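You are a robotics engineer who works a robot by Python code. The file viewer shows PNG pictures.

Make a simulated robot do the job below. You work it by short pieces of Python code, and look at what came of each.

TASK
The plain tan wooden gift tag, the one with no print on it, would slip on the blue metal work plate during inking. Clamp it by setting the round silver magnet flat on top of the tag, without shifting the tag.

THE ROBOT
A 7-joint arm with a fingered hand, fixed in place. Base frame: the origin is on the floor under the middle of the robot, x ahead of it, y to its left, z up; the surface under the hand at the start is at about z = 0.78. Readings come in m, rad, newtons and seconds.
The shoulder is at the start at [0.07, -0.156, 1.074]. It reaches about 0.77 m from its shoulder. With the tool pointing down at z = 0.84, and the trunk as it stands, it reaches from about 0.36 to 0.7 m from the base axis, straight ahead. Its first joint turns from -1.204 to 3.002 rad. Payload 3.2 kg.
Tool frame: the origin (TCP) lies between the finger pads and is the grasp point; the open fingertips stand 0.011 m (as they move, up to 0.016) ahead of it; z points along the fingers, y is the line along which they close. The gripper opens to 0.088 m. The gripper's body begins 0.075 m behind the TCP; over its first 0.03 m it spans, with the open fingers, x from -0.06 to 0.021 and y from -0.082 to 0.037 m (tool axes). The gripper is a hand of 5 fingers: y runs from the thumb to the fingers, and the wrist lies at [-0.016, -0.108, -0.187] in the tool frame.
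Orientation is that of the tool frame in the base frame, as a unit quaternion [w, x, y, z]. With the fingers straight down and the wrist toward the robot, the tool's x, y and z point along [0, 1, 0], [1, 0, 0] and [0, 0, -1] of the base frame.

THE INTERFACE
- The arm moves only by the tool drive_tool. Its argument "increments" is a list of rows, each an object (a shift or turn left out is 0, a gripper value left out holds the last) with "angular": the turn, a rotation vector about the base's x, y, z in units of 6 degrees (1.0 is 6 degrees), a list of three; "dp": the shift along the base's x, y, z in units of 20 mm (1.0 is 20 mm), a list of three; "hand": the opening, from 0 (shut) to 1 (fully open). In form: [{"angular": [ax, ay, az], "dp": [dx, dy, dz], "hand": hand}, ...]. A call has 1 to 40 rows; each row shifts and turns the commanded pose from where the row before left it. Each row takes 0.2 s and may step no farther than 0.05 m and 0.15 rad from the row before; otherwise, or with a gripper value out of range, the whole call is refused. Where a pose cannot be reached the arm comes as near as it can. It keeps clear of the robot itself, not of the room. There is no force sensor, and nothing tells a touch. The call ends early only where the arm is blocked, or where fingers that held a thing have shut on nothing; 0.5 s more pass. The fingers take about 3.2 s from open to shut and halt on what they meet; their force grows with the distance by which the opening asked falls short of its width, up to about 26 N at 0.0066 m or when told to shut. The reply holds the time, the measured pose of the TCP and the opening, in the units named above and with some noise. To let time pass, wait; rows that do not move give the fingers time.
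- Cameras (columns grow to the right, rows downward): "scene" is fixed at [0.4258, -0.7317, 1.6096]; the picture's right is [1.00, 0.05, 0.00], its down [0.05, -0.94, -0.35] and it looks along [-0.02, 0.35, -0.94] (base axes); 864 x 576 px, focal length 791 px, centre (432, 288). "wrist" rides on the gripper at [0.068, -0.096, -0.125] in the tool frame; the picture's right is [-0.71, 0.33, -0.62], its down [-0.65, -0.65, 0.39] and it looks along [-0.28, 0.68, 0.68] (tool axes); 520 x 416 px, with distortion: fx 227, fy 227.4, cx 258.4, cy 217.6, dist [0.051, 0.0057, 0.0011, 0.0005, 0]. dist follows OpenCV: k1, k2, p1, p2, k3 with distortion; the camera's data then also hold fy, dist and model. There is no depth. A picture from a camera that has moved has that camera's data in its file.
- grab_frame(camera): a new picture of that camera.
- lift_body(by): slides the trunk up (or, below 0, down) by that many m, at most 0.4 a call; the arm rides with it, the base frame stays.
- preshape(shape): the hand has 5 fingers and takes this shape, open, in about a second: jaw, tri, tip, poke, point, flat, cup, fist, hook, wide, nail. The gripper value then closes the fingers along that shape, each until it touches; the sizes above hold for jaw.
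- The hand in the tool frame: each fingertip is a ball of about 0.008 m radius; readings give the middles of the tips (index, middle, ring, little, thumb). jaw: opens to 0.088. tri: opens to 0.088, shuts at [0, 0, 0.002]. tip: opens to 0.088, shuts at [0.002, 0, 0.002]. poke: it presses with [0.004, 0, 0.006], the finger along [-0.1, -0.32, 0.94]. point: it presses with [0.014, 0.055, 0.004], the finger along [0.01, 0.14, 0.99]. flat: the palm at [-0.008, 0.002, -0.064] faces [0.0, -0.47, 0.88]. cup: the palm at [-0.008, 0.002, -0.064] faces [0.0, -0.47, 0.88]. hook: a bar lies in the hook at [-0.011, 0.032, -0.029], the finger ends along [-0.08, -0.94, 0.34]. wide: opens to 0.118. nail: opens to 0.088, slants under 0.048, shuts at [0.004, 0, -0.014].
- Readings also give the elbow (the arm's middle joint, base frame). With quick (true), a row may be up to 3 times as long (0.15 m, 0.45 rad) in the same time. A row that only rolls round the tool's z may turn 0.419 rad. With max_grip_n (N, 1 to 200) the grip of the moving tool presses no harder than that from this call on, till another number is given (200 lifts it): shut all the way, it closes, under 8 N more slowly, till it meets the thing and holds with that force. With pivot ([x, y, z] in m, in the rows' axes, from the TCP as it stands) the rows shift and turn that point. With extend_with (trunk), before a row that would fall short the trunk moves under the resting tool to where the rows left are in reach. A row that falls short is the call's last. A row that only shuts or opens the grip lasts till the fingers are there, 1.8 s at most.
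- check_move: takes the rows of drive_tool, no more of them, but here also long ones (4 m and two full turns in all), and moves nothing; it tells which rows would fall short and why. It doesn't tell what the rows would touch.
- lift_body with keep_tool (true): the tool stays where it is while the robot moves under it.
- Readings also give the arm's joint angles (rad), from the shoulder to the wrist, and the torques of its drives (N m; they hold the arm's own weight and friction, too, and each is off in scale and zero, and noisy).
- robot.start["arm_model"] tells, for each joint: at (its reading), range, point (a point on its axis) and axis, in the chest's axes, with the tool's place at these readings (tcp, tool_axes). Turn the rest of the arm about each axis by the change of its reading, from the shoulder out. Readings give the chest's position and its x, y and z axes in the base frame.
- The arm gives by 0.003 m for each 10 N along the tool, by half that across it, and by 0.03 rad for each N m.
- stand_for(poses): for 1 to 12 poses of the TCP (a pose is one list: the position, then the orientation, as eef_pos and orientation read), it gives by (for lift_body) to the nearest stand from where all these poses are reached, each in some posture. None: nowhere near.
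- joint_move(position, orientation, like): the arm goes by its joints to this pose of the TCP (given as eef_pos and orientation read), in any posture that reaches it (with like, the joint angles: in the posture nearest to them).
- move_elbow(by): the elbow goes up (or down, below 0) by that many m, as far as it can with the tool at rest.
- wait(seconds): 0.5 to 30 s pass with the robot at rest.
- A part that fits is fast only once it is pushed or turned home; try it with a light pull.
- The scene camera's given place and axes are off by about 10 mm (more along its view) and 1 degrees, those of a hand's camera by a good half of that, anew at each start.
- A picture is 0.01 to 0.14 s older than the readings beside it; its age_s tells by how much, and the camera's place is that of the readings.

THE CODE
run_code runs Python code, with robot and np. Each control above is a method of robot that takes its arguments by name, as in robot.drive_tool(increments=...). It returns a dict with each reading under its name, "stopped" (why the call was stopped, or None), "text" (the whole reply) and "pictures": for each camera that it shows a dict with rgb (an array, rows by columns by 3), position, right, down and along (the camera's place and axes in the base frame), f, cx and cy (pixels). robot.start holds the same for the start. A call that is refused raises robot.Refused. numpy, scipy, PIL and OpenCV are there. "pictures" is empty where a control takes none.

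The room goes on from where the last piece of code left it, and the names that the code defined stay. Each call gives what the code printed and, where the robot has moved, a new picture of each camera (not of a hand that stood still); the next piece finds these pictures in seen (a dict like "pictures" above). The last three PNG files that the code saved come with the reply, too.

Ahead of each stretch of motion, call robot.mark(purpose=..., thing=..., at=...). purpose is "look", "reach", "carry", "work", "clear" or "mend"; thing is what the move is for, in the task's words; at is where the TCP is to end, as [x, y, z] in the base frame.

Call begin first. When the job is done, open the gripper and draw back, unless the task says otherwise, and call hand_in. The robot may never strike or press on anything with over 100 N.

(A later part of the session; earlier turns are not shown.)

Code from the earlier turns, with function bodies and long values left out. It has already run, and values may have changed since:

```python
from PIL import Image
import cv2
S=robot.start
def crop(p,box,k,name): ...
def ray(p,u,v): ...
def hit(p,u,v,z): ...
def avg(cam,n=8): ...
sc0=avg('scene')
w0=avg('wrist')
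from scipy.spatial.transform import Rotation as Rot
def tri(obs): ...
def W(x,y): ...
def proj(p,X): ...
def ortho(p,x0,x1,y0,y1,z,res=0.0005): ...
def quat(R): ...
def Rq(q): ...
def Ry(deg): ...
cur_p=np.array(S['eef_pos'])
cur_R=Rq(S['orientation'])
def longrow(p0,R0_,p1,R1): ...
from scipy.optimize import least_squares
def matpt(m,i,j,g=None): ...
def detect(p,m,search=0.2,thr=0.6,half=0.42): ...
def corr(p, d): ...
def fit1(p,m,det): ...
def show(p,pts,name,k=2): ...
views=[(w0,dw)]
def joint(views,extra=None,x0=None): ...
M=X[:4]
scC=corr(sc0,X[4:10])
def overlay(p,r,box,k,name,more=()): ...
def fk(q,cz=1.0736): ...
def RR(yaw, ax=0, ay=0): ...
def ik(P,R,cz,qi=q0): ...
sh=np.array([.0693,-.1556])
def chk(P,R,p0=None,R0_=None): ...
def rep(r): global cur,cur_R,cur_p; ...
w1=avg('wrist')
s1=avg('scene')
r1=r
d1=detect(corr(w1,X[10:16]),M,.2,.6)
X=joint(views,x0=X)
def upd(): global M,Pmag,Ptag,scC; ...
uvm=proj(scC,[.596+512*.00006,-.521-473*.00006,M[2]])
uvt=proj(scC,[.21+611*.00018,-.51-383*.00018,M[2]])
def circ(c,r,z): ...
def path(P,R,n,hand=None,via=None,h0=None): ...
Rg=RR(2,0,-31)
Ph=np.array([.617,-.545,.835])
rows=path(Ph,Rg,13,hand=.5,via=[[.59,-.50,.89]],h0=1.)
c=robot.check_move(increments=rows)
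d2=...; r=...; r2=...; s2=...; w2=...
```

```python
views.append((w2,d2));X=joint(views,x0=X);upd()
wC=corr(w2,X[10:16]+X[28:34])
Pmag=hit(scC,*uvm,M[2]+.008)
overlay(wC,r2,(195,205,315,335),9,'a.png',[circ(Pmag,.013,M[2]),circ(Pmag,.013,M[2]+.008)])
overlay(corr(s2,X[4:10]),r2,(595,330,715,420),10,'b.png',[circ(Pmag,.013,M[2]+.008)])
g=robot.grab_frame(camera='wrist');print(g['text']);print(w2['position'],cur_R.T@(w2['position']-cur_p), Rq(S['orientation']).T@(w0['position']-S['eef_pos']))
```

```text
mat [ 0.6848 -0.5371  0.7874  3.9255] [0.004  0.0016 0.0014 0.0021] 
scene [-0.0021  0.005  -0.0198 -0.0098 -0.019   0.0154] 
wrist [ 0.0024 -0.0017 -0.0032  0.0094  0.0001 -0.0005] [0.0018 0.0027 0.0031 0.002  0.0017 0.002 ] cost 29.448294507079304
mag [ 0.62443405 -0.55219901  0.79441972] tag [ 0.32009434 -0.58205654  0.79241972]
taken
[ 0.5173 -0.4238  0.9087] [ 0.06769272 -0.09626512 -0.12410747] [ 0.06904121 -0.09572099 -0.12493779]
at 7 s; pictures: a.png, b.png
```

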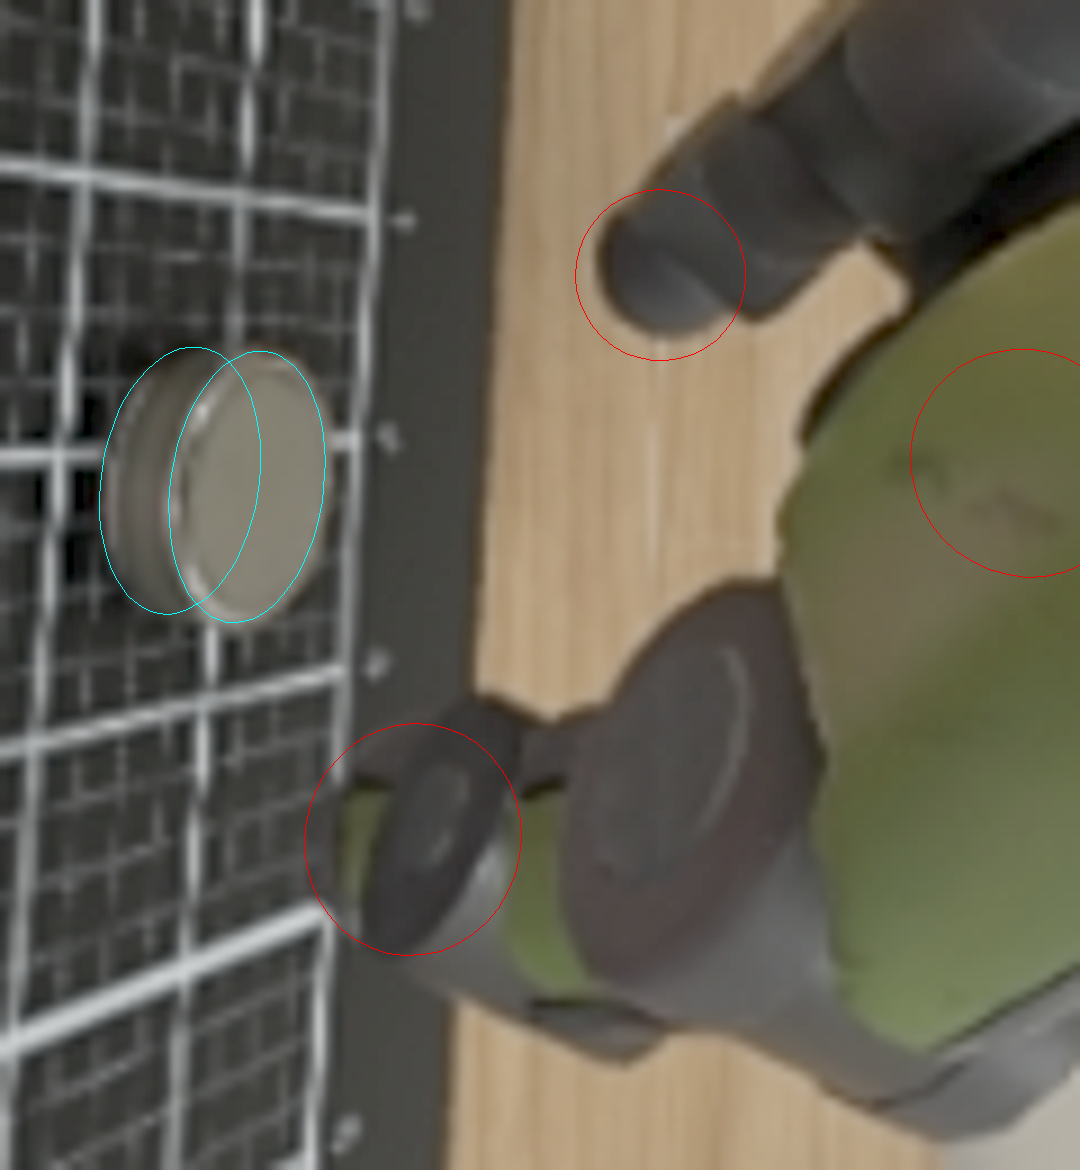

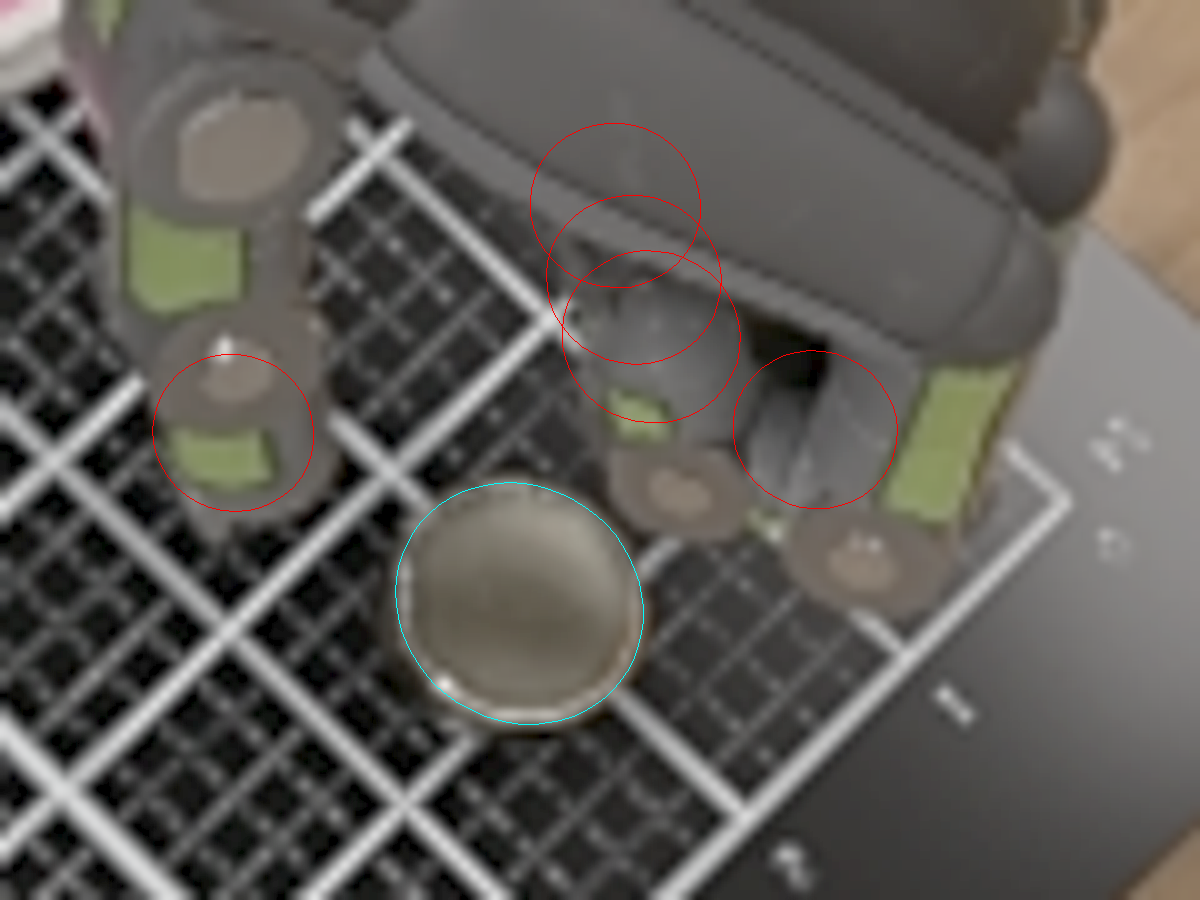

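```python
def camA(p):
    U,_,Vt=np.linalg.svd(np.array([p['right'],p['down'],p['along']]).T);return U@Vt
prs=[(S,w0),(r1,w1),(r2,w2)]
Rtc=Rot.from_matrix([Rq(r['orientation']).T@camA(p) for r,p in prs]).mean().as_matrix()
tt=[Rq(r['orientation']).T@(p['position']-r['eef_pos']) for r,p in prs];print(np.round(tt,4));ttc=np.mean(tt,0)
def tool(p):
    R=camA(p)@Rtc.T;return p['position']-R@ttc,R
def tipw(r,p,k):
    P,R=tool(p);return P+R@r['fingertips'][k]
so=[(S,w0,4,np.array([218,392])/7+[430,0]-.5),(r1,w1,4,np.array([213,472])/7+[430,40]-.5),(r1,w1,0,np.array([897,460])/7+[430,40]-.5),(r2,w2,4,np.array([250,445])/10+[595,330]-.5)]
wo=[(r2,w2,0,np.array([668,268])/9+[195,205]-.5),(r2,w2,4,np.array([428,835])/9+[195,205]-.5),(S,w0,0,np.array([418,208])/5+[190,170]-.5),(S,w0,4,np.array([200,825])/5+[190,170]-.5)]
def extra(x):
    return np.concatenate([(proj(corr(sc0,x[4:10]),tipw(r,p,k))-uv)/1.8 for r,p,k,uv in so]+[(proj(corr(p,x[10:16]),tipw(r,p,k))-uv)/2. for r,p,k,uv in wo])
X=joint(views,extra,X);upd();print(extra(X).round(1))
Pmag=hit(scC,*uvm,M[2]+.0085);print(Pmag,tool(w2)[0],cur_p,Rot.from_matrix(tool(w2)[1]@Rg.T).as_rotvec())
Pg=np.r_[Pmag[:2],M[2]+.008]-Rg@[.0005,-.001,.0025];print(Pg)
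rows=path(Pg,Rg,8,via=[[Pg[0],Pg[1],.82]]);print(robot.check_move(increments=rows)['text'])
```

```text
[[ 0.069  -0.0957 -0.1249]
 [ 0.0685 -0.0966 -0.1256]
 [ 0.0677 -0.0963 -0.1241]]
mat [ 0.6836 -0.5367  0.7865  3.9252] [0.0007 0.0008 0.0008 0.0019] 
scene [-0.0034  0.0048 -0.0188 -0.0098 -0.0189  0.0157] 
wrist [ 0.0011 -0.0013 -0.0037  0.0089 -0.0004 -0.0004] [0.0007 0.0006 0.0009 0.0019 0.0016 0.0018] cost 33.092731122154916
mag [ 0.62319871 -0.5517718   0.79349295] tag [ 0.31885011 -0.58153712  0.79149295]
[ 0.3 -0.7 -0.6  0.3 -1.1  1.  -0.1  0.   0.3  0.5  0.2  0.1 -1.2  0.1
  0.1 -1.2]
[ 0.62283785 -0.55211631  0.79499295] [ 0.61704688 -0.54357905  0.83631861] [ 0.617  -0.5426  0.8366] [-0.00028836  0.00600884 -0.0021305 ]
[ 0.62380726 -0.55122293  0.79689338]
every row is in reach
fingertips at the last pose, as now bent (base frame): [[0.652, -0.551, 0.795], [0.621, -0.539, 0.836], [0.619, -0.551, 0.851], [0.617, -0.56, 0.864], [0.593, -0.554, 0.795]]
at 7 s; pictures: scene, wrist
```

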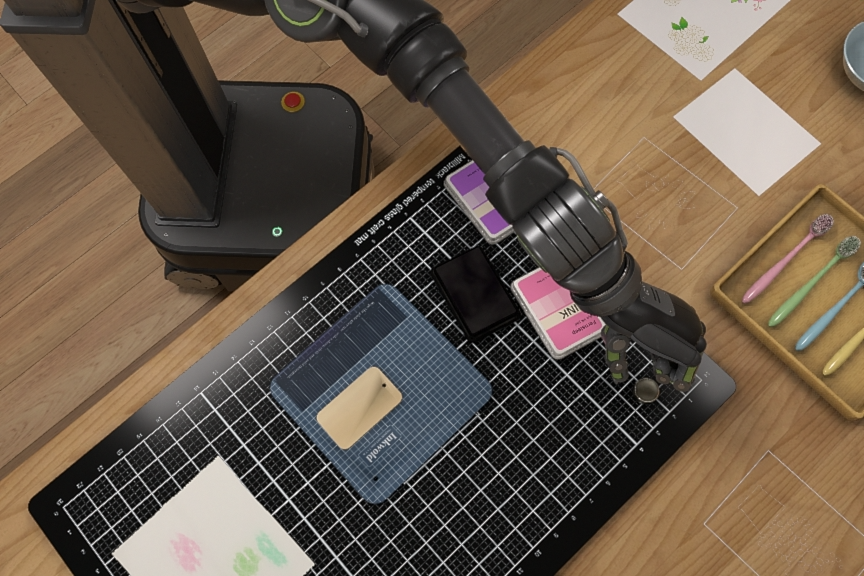

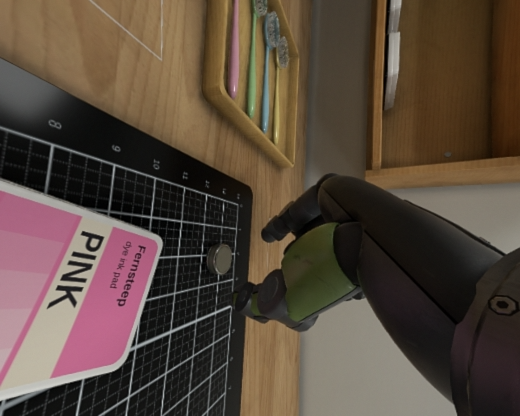

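```python
cur_p,cur_R=tool(w2)
robot.mark(purpose="reach",thing="round silver magnet",at=Pg.tolist())
r=robot.drive_tool(increments=path(Pg,Rg,7,via=[[Pg[0],Pg[1],.82]]));rep(r)
def look(r,c,z,sbox=None):
    global cur_p,cur_R
    w=avg('wrist',6);s=avg('scene',6);cur_p,cur_R=tool(w)
    print('tool',cur_p.round(4),'index',tipw(r,w,0).round(4),'thumb',tipw(r,w,4).round(4))
    wc=corr(w,X[10:16]);sc=corr(s,X[4:10])
    overlay(wc,r,(200,205,310,325),9,'a.png',[circ(c,.0135,z),circ(c,.0135,z+.0085)])
    u,v=proj(sc,[c[0],c[1],z]).astype(int)
    overlay(sc,r,sbox or (u-60,v-55,u+60,v+45),9,'b.png',[circ(c,.0135,z+.0085)])
    return w,s
r3=r;w3,s3=look(r,Pmag,M[2])
```

```text
clock: 8.2
eef_pos: [0.6227, -0.5498, 0.7982]
orientation: [0.192, 0.67, 0.693, -0.186]
opening: 0.0431
shape: tip
fingertips: [[0.0005, 0.0285, 0.002], [-0.0106, -0.001, -0.0398], [-0.028, -0.0039, -0.0467], [-0.0416, -0.006, -0.0525], [-0.0014, -0.0299, 0.0017]]
joint angles: [1.799, 0.367, -0.881, 0.623, -1.993, 0.567, 1.887]
joint torques: [11.91, -2.44, -2.12, -3.86, 0.25, -0.57, 0.1]
elbow: [0.295, -0.2647, 1.0194]
joints allow a turn about the tool's z of: [0.524, -0.175]
trunk travel left (down, up): [-0.609, 0.231]
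chest position: [-0.0005, 0.0004, 0.9834]
chest axes: [[1.0, 0.0, -0.0006], [0.0, 1.0, 0.0013], [0.0006, -0.0013, 1.0]]
tool [ 0.6232 -0.55    0.7983] index [ 0.6517 -0.5497  0.7964] thumb [ 0.5934 -0.553   0.7975]
at 8 s; pictures: scene, wrist, a.png, b.png
```

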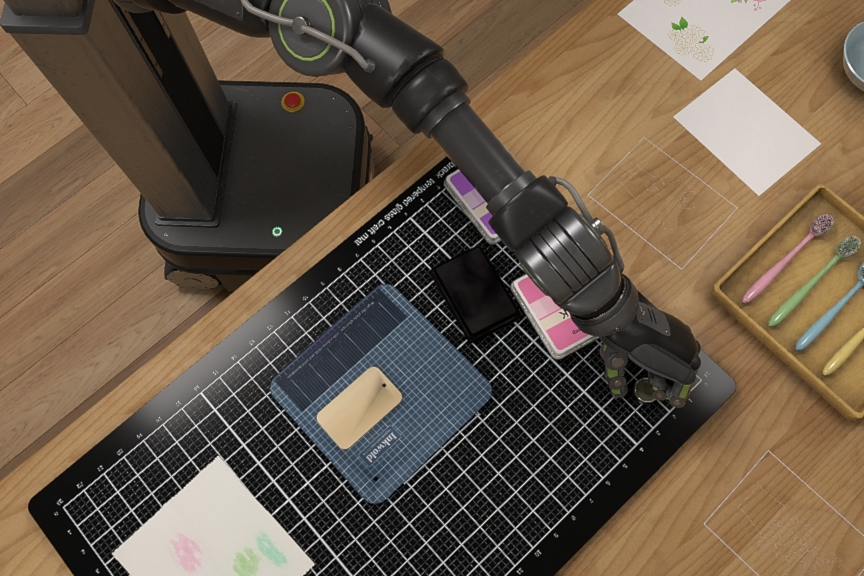

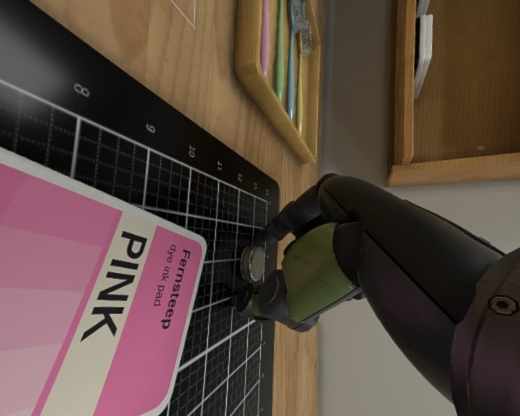

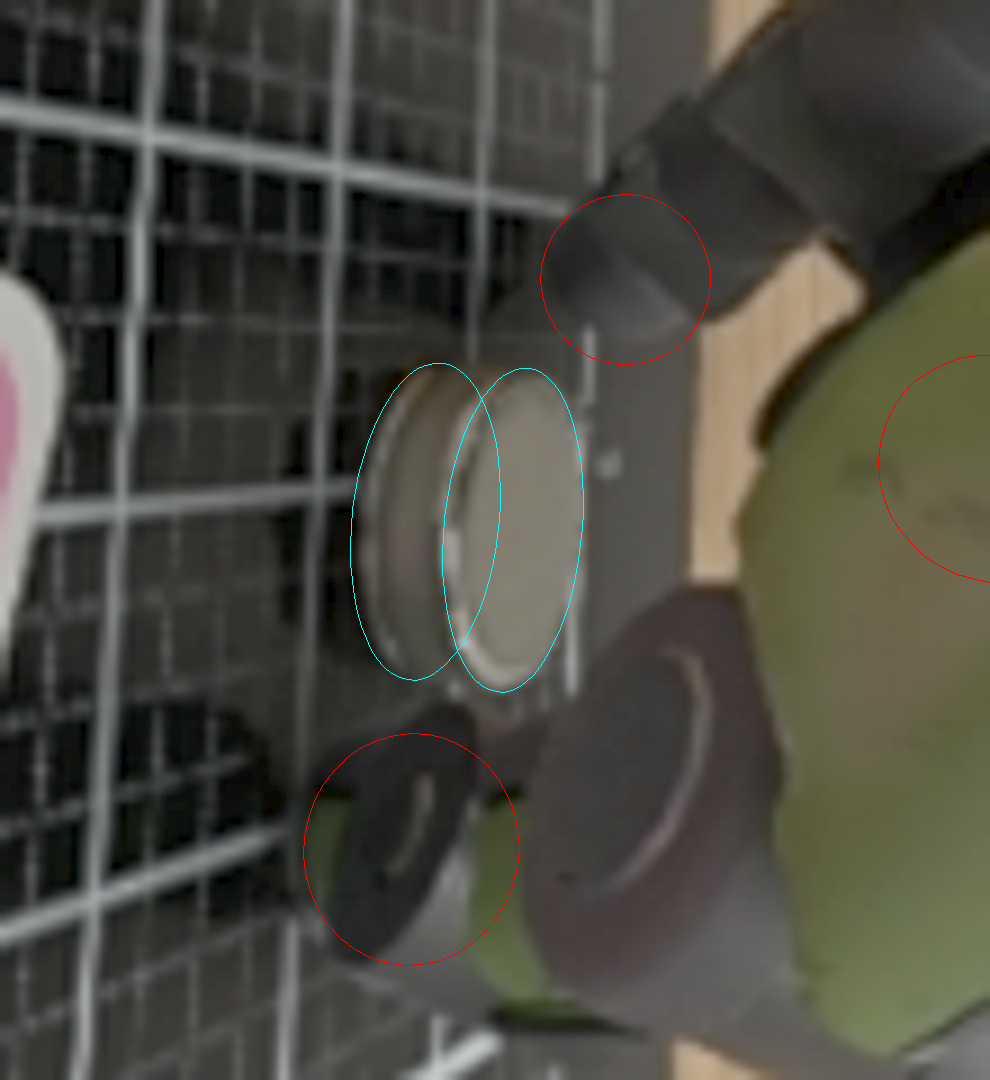

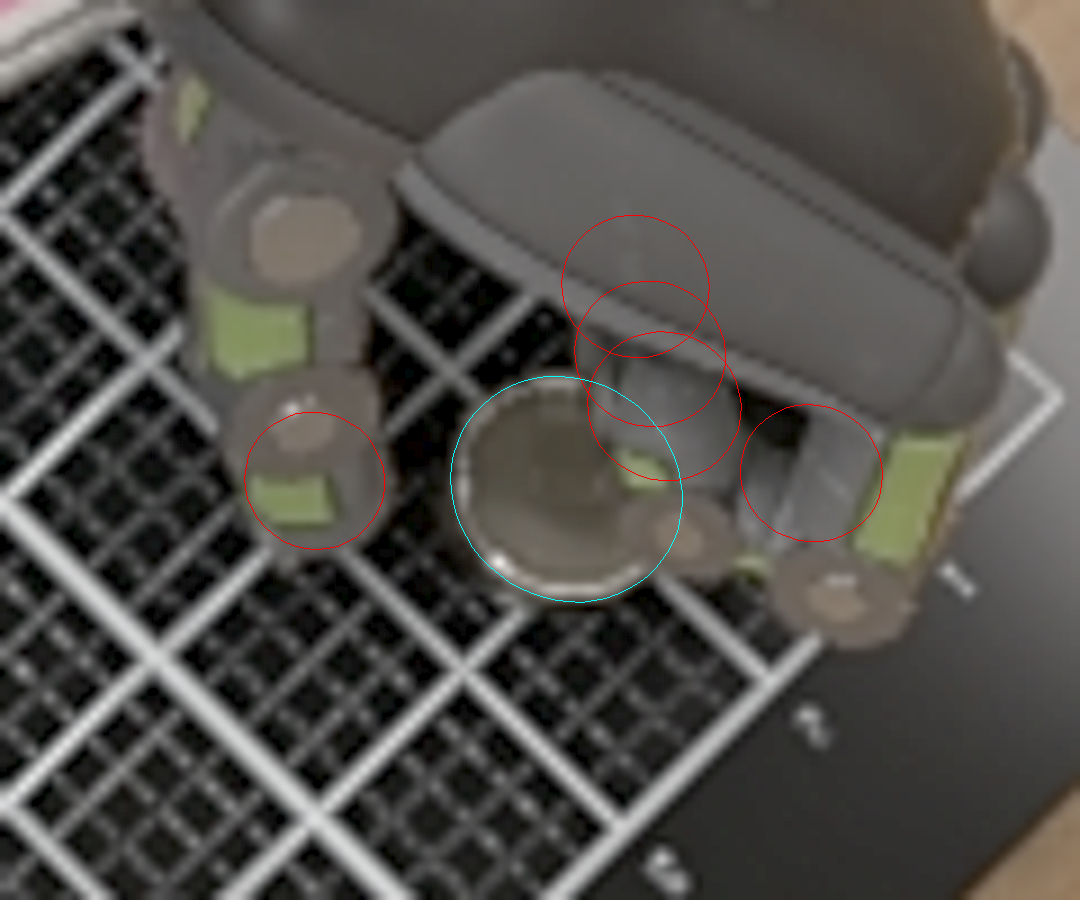

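```python
r=robot.drive_tool(increments=[{'dp':[0,0,.03],'hand':.38},{'hand':0.},{'hand':0.}],max_grip_n=9);rep(r)
r4=r;w4,s4=look(r,Pmag,M[2])
```

```text
clock: 9.7
eef_pos: [0.6224, -0.5501, 0.7979]
orientation: [0.192, 0.67, 0.693, -0.186]
opening: 0.0248
shape: tip
fingertips: [[0.0028, 0.0185, 0.0024], [-0.0094, -0.0003, -0.0479], [-0.028, -0.0044, -0.0538], [-0.0413, -0.0053, -0.059], [-0.0011, -0.0205, 0.0019]]
joint angles: [1.799, 0.367, -0.881, 0.625, -1.991, 0.565, 1.885]
joint torques: [12.46, -2.28, -1.86, -4.04, 0.32, -0.6, 0.05]
elbow: [0.2913, -0.266, 1.0164]
joints allow a turn about the tool's z of: [0.524, -0.175]
trunk travel left (down, up): [-0.609, 0.231]
chest position: [-0.0006, 0.0003, 0.9834]
chest axes: [[1.0, 0.0, -0.0005], [0.0, 1.0, 0.0014], [0.0005, -0.0014, 1.0]]
tool [ 0.6229 -0.5502  0.7979] index [ 0.6414 -0.5484  0.7944] thumb [ 0.6025 -0.5527  0.7968]
at 10 s; pictures: scene, wrist, a.png, b.png
```

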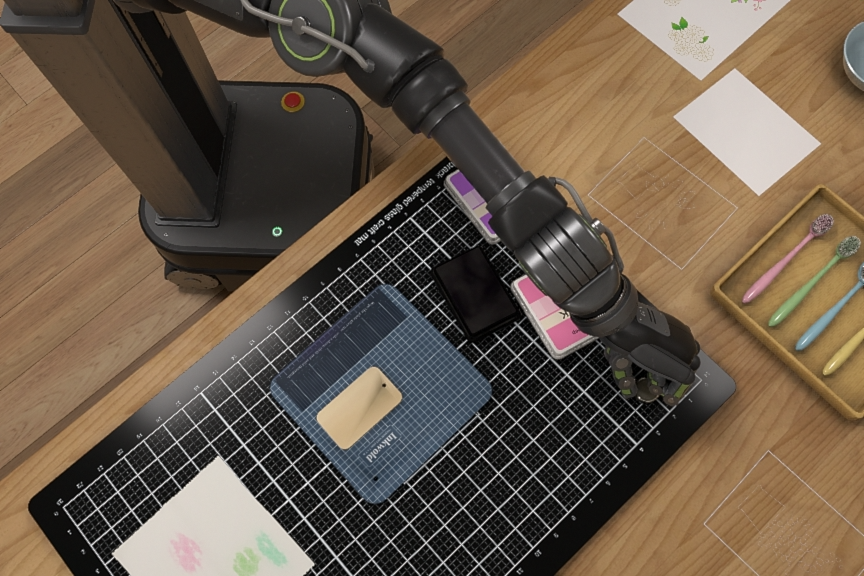

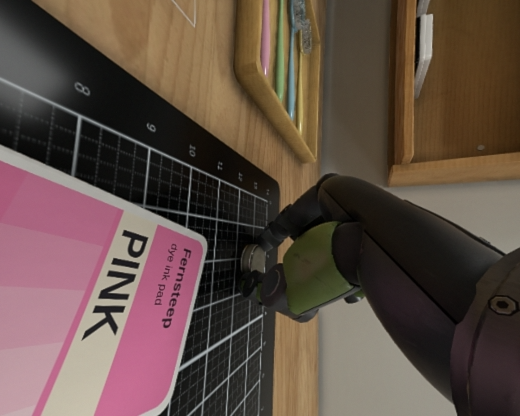

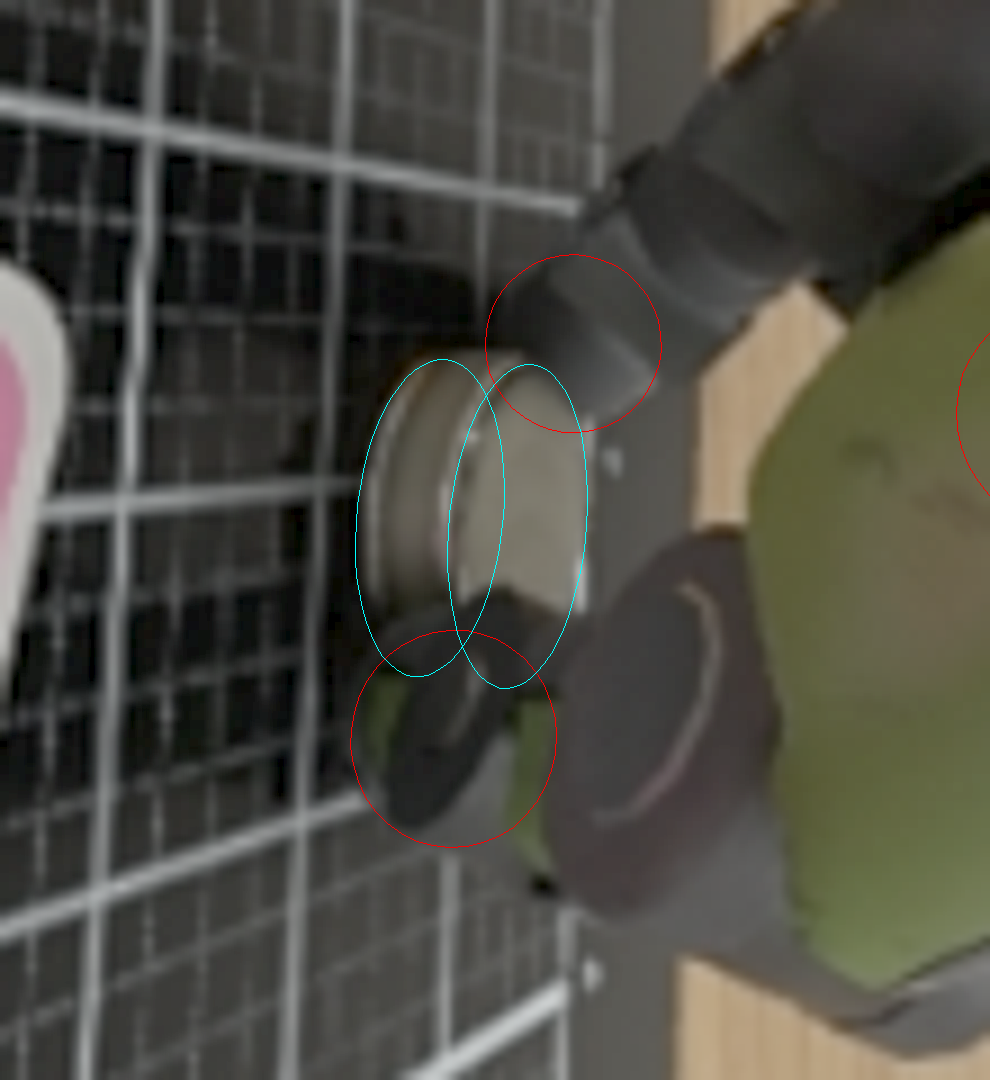

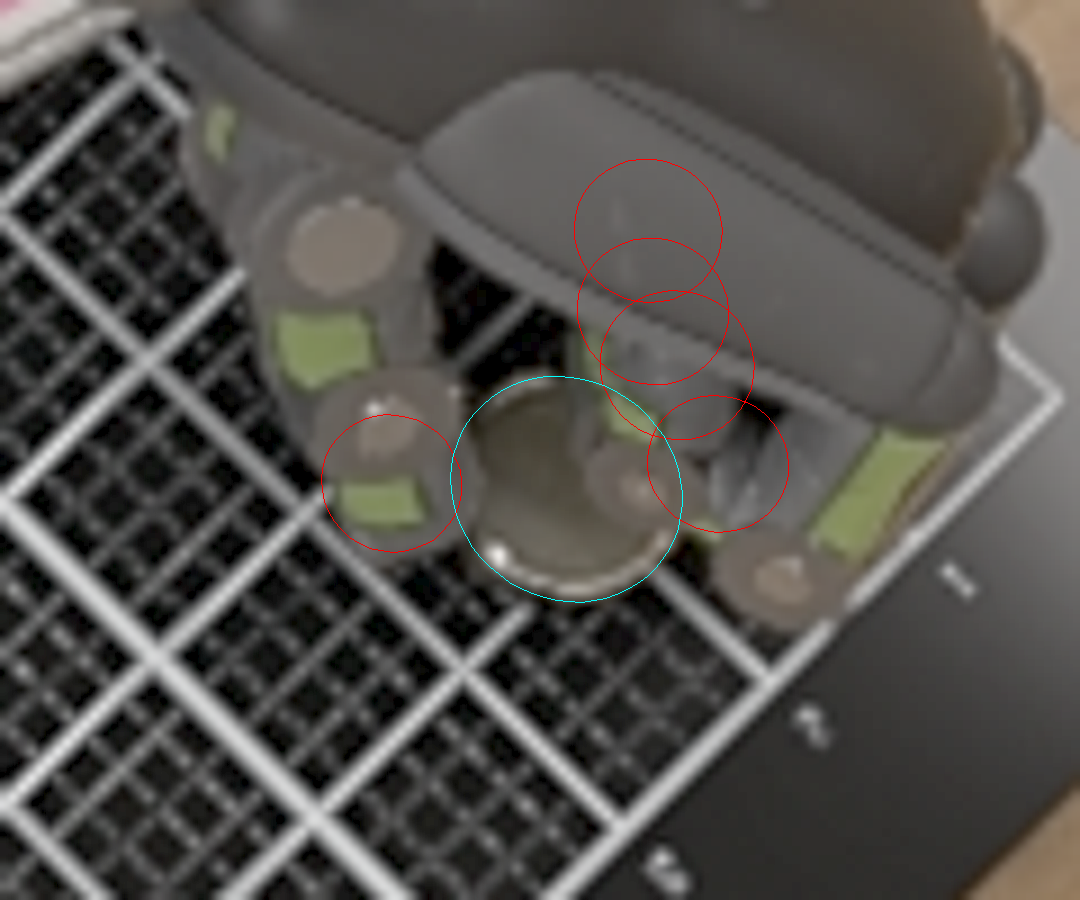

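```python
Pgr,Rgr=tool(w4)
def Rz(d): return Rot.from_euler('z',d,degrees=True).as_matrix()
for dy in (0,-10,-20): print(dy,chk([.319,-.580,.83],Rz(dy)@Rgr),ik(np.array([.319,-.58,.805]),Rz(dy)@Rgr,.9834,np.array(r['joint angles']))[0].round(2))
robot.mark(purpose="carry",thing="round silver magnet",at=[.319,-.580,.804])
r=robot.drive_tool(increments=path(cur_p+[-.012,-.002,.035],cur_R,6,via=[cur_p+[0,0,.025]]));rep(r)
r5=r;off=Pmag-Pgr;w5,s5=look(r,cur_p+off,M[2]+cur_p[2]-Pgr[2])
```

```text
0 every row is in reach [ 2.23  0.24 -1.28  1.88 -1.16  1.    0.51]
-10 every row is in reach [ 2.11  0.13 -1.29  1.93 -1.04  0.94  0.69]
-20 every row is in reach [ 2.02  0.03 -1.3   1.96 -1.    0.84  0.9 ]
clock: 11.4
eef_pos: [0.613, -0.5518, 0.8308]
orientation: [0.192, 0.669, 0.693, -0.185]
opening: 0.014
shape: tip
fingertips: [[0.0032, 0.012, 0.0011], [-0.01, -0.0011, -0.04], [-0.0279, -0.0039, -0.0481], [-0.042, -0.0071, -0.0532], [0.0, -0.0122, 0.0019]]
joint angles: [1.941, 0.342, -0.86, 0.744, -2.065, 0.579, 1.841]
joint torques: [13.35, -3.92, -2.91, -5.7, 0.36, -0.86, 0.13]
elbow: [0.2873, -0.2583, 1.0501]
joints allow a turn about the tool's z of: [0.698, -0.175]
trunk travel left (down, up): [-0.609, 0.231]
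chest position: [0.001, -0.0007, 0.9831]
chest axes: [[1.0, 0.0, -0.0011], [0.0, 1.0, 0.0018], [0.0011, -0.0018, 1.0]]
stopped in row 6: the held thing left the tool; the commanded pose is now the measured one
tool [ 0.6122 -0.5525  0.8325] index [ 0.6241 -0.5499  0.8299] thumb [ 0.6    -0.5539  0.8308]
at 12 s; pictures: scene, wrist, a.png, b.png
```

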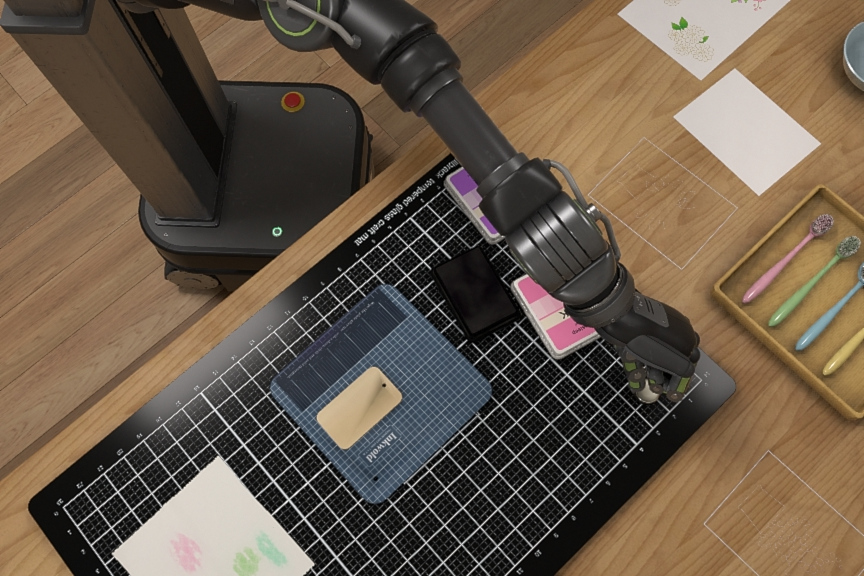

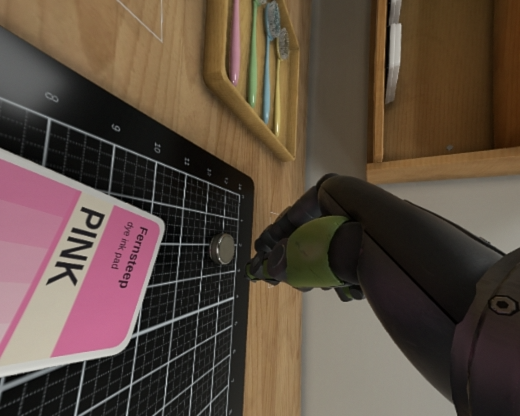

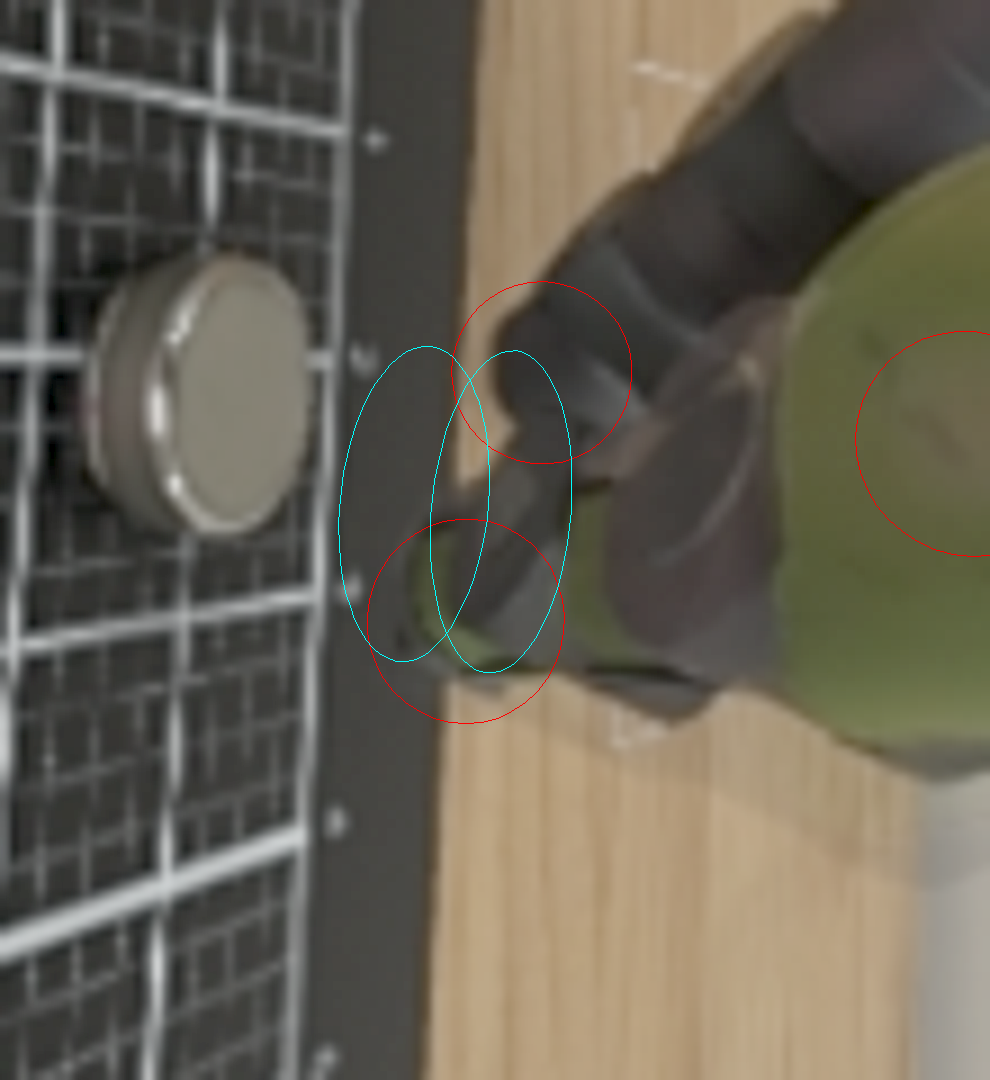

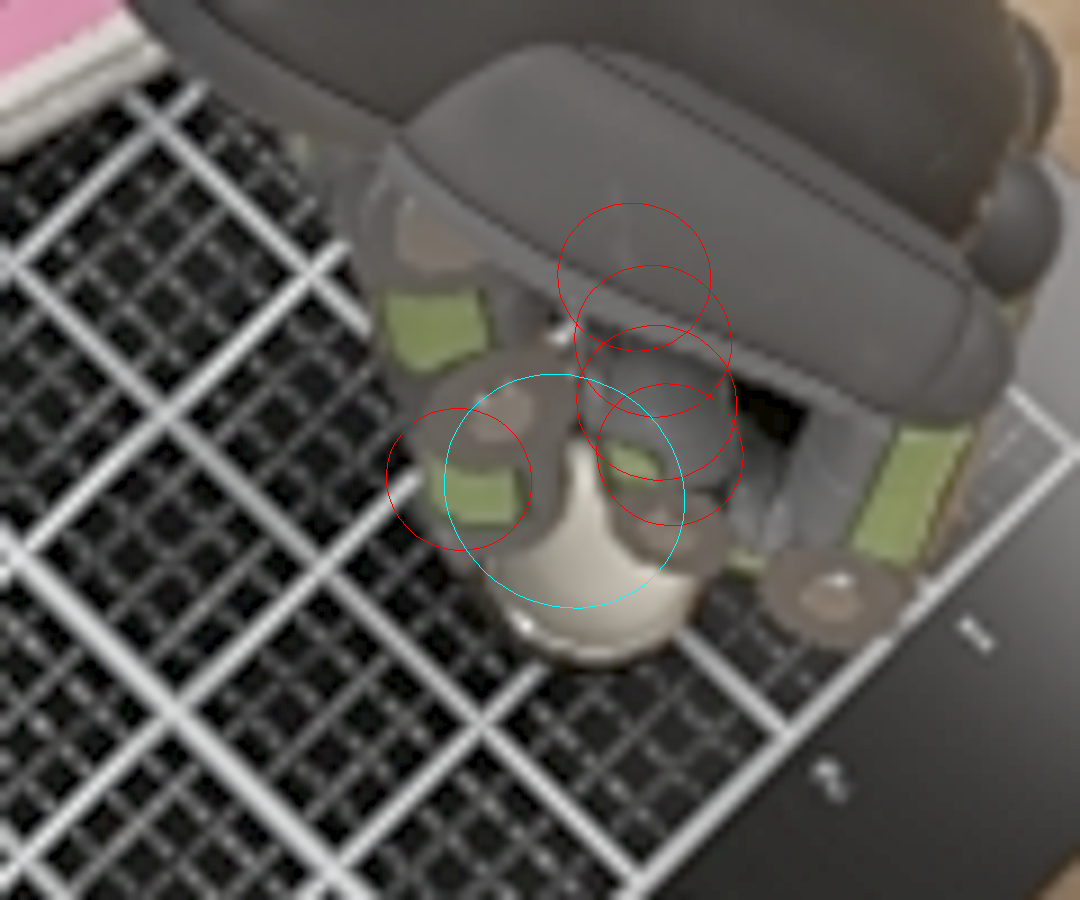

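```python
print(robot.check_move(increments=[{'dp':[0,0,0]}])['text'])
robot.mark(purpose="mend",thing="round silver magnet",at=[.623,-.551,.793])
r=robot.preshape(shape='nail');print(r['fingertips'],r['opening'])
r=robot.drive_tool(increments=[{'hand':.038/.088}]);rep(r)
r6=r;w6,s6=look(r,Pmag,M[2])
print(robot.check_move(increments=[{'dp':[0,0,0]}])['text'])
```

```text
every row is in reach
fingertips at the last pose, as now bent (base frame): [[0.627, -0.55, 0.829], [0.611, -0.54, 0.872], [0.608, -0.551, 0.888], [0.605, -0.561, 0.899], [0.605, -0.553, 0.83]]
[[0.0006, 0.0467, -0.0014], [-0.01, -0.0011, -0.04], [-0.0279, -0.0039, -0.0481], [-0.042, -0.0071, -0.0532], [-0.0003, -0.0463, 0.0039]] 0.0798
clock: 14.5
eef_pos: [0.6131, -0.5518, 0.8309]
orientation: [0.192, 0.67, 0.693, -0.185]
opening: 0.0368
shape: nail
fingertips: [[0.0033, 0.0259, -0.0127], [-0.01, -0.0011, -0.04], [-0.0285, -0.0049, -0.0466], [-0.042, -0.0071, -0.0532], [0.0016, -0.0273, -0.0127]]
joint angles: [1.941, 0.34, -0.86, 0.744, -2.063, 0.581, 1.843]
joint torques: [13.2, -3.17, -2.72, -5.52, 0.33, -0.87, 0.04]
elbow: [0.2873, -0.2583, 1.0501]
joints allow a turn about the tool's z of: [0.698, -0.175]
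trunk travel left (down, up): [-0.609, 0.231]
chest position: [0.0009, -0.0007, 0.9831]
chest axes: [[1.0, 0.0, -0.0011], [0.0, 1.0, 0.0018], [0.0011, -0.0018, 1.0]]
tool [ 0.6121 -0.5526  0.8324] index [ 0.6377 -0.5424  0.8416] thumb [ 0.5846 -0.5455  0.8424]
every row is in reach
fingertips at the last pose, as now bent (base frame): [[0.638, -0.542, 0.842], [0.611, -0.54, 0.872], [0.608, -0.552, 0.887], [0.605, -0.561, 0.899], [0.585, -0.544, 0.842]]
at 15 s; pictures: scene, wrist, a.png, b.png
```

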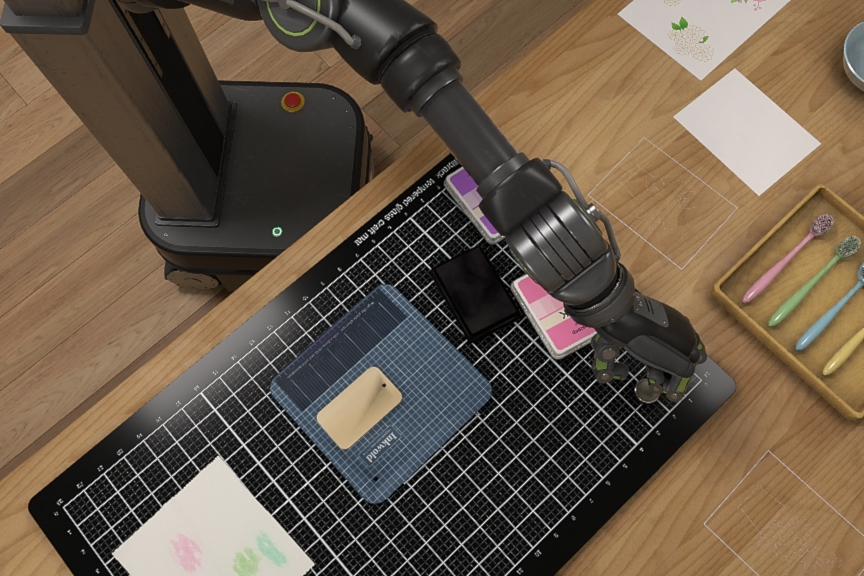

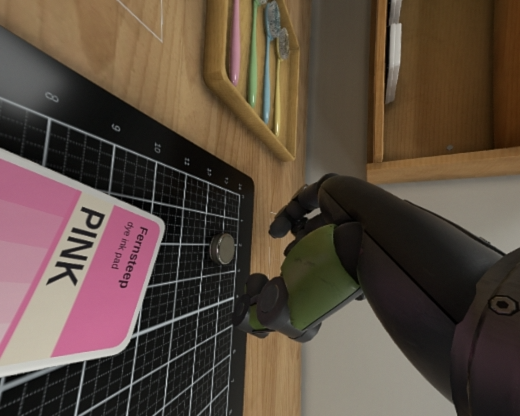

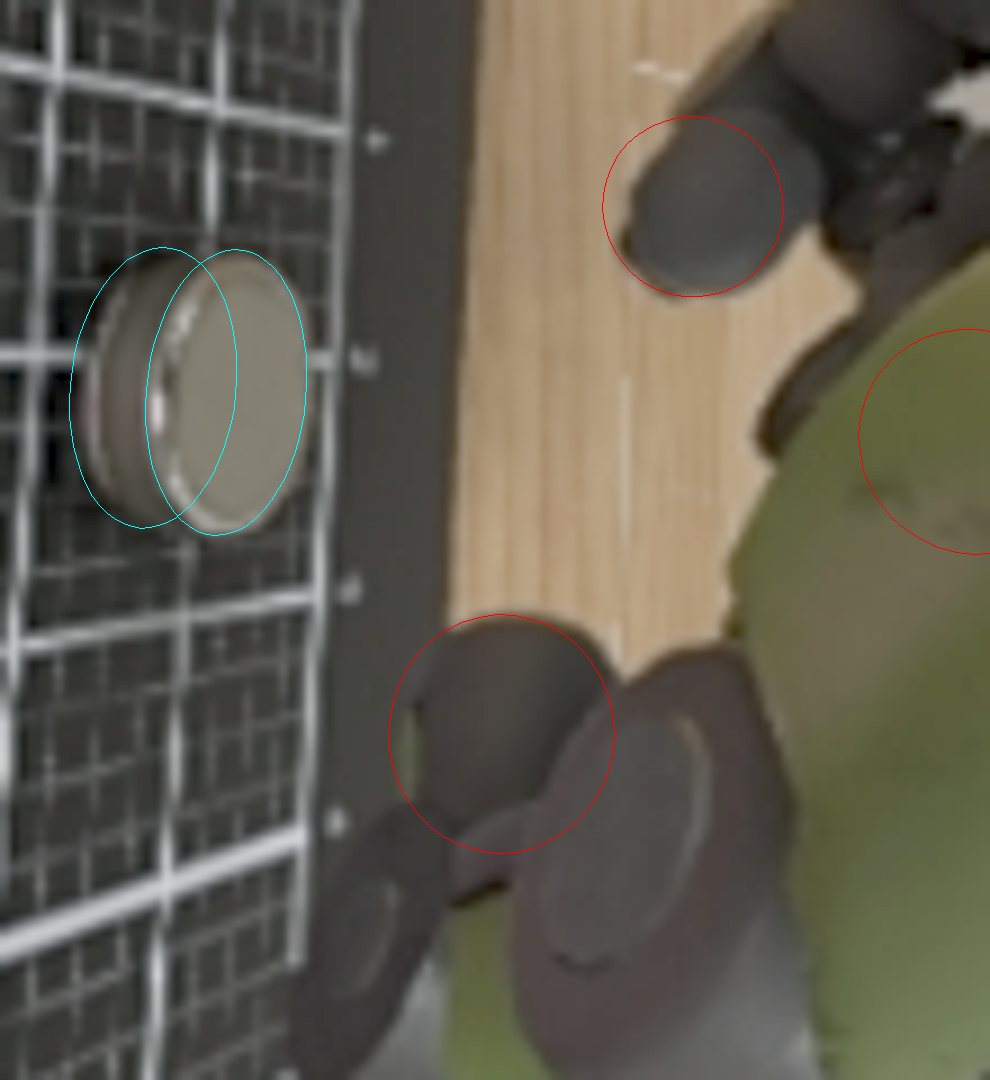

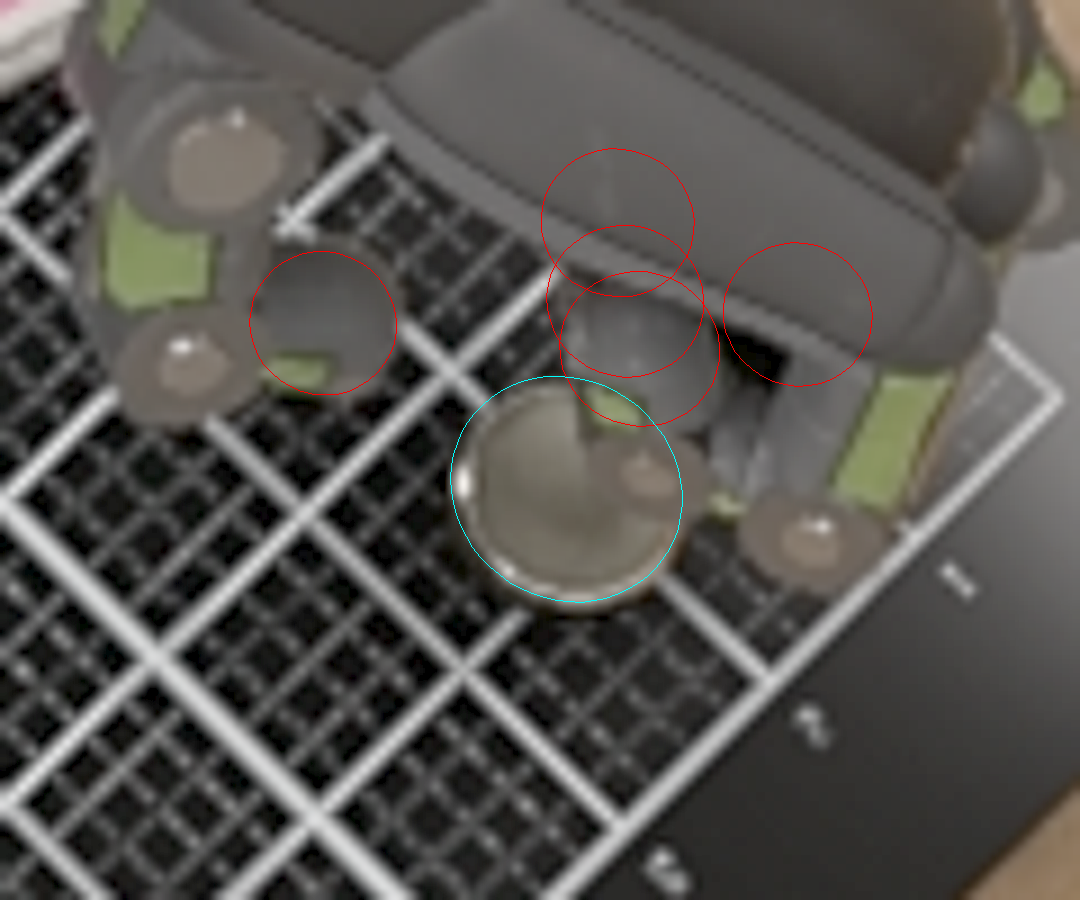

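```python
w6=avg('wrist',30);s6=avg('scene',20)
def enh(p,box,k,name,gain=3):
    im=np.asarray(p['rgb'])[box[1]:box[3],box[0]:box[2]].astype(np.float32)
    im=cv2.resize(im,None,fx=k,fy=k,interpolation=cv2.INTER_CUBIC)
    Image.fromarray((255*np.clip(im*gain/255,0,1)**.8).astype(np.uint8)).save(name)
enh(w6,(215,165,375,355),6,'a.png');enh(s6,(585,315,715,410),9,'b.png',2.5);enh(w0,(205,290,285,360),12,'c.png',2.5)
Pt,Rt=tool(w6);wc=corr(w6,X[10:16])
u,v=proj(scC,[Pmag[0],Pmag[1],M[2]]).astype(int)
for nm,a,b in(('IP',(360,935),(190,365)),('MCP',(625,840),(226,160))):
    def f(x):
        c=x[:3];h=np.array([x[3],0,0])
        return np.r_[proj(wc,Pt+Rt@(c+h))-(np.array(a)/9+[200,205]-.5),proj(scC,Pt+Rt@(c-h))-(np.array(b)/9+[u-60,v-55]-.5)]
    print(nm,least_squares(f,[0,-.04,-.015,.008],x_scale=.01).x.round(4))
```

```text
IP [ 0.0041 -0.0393 -0.001  -0.0028]
MCP [ 0.0061 -0.0388 -0.0316 -0.0025]
at 15 s; pictures: a.png, b.png, c.png
```

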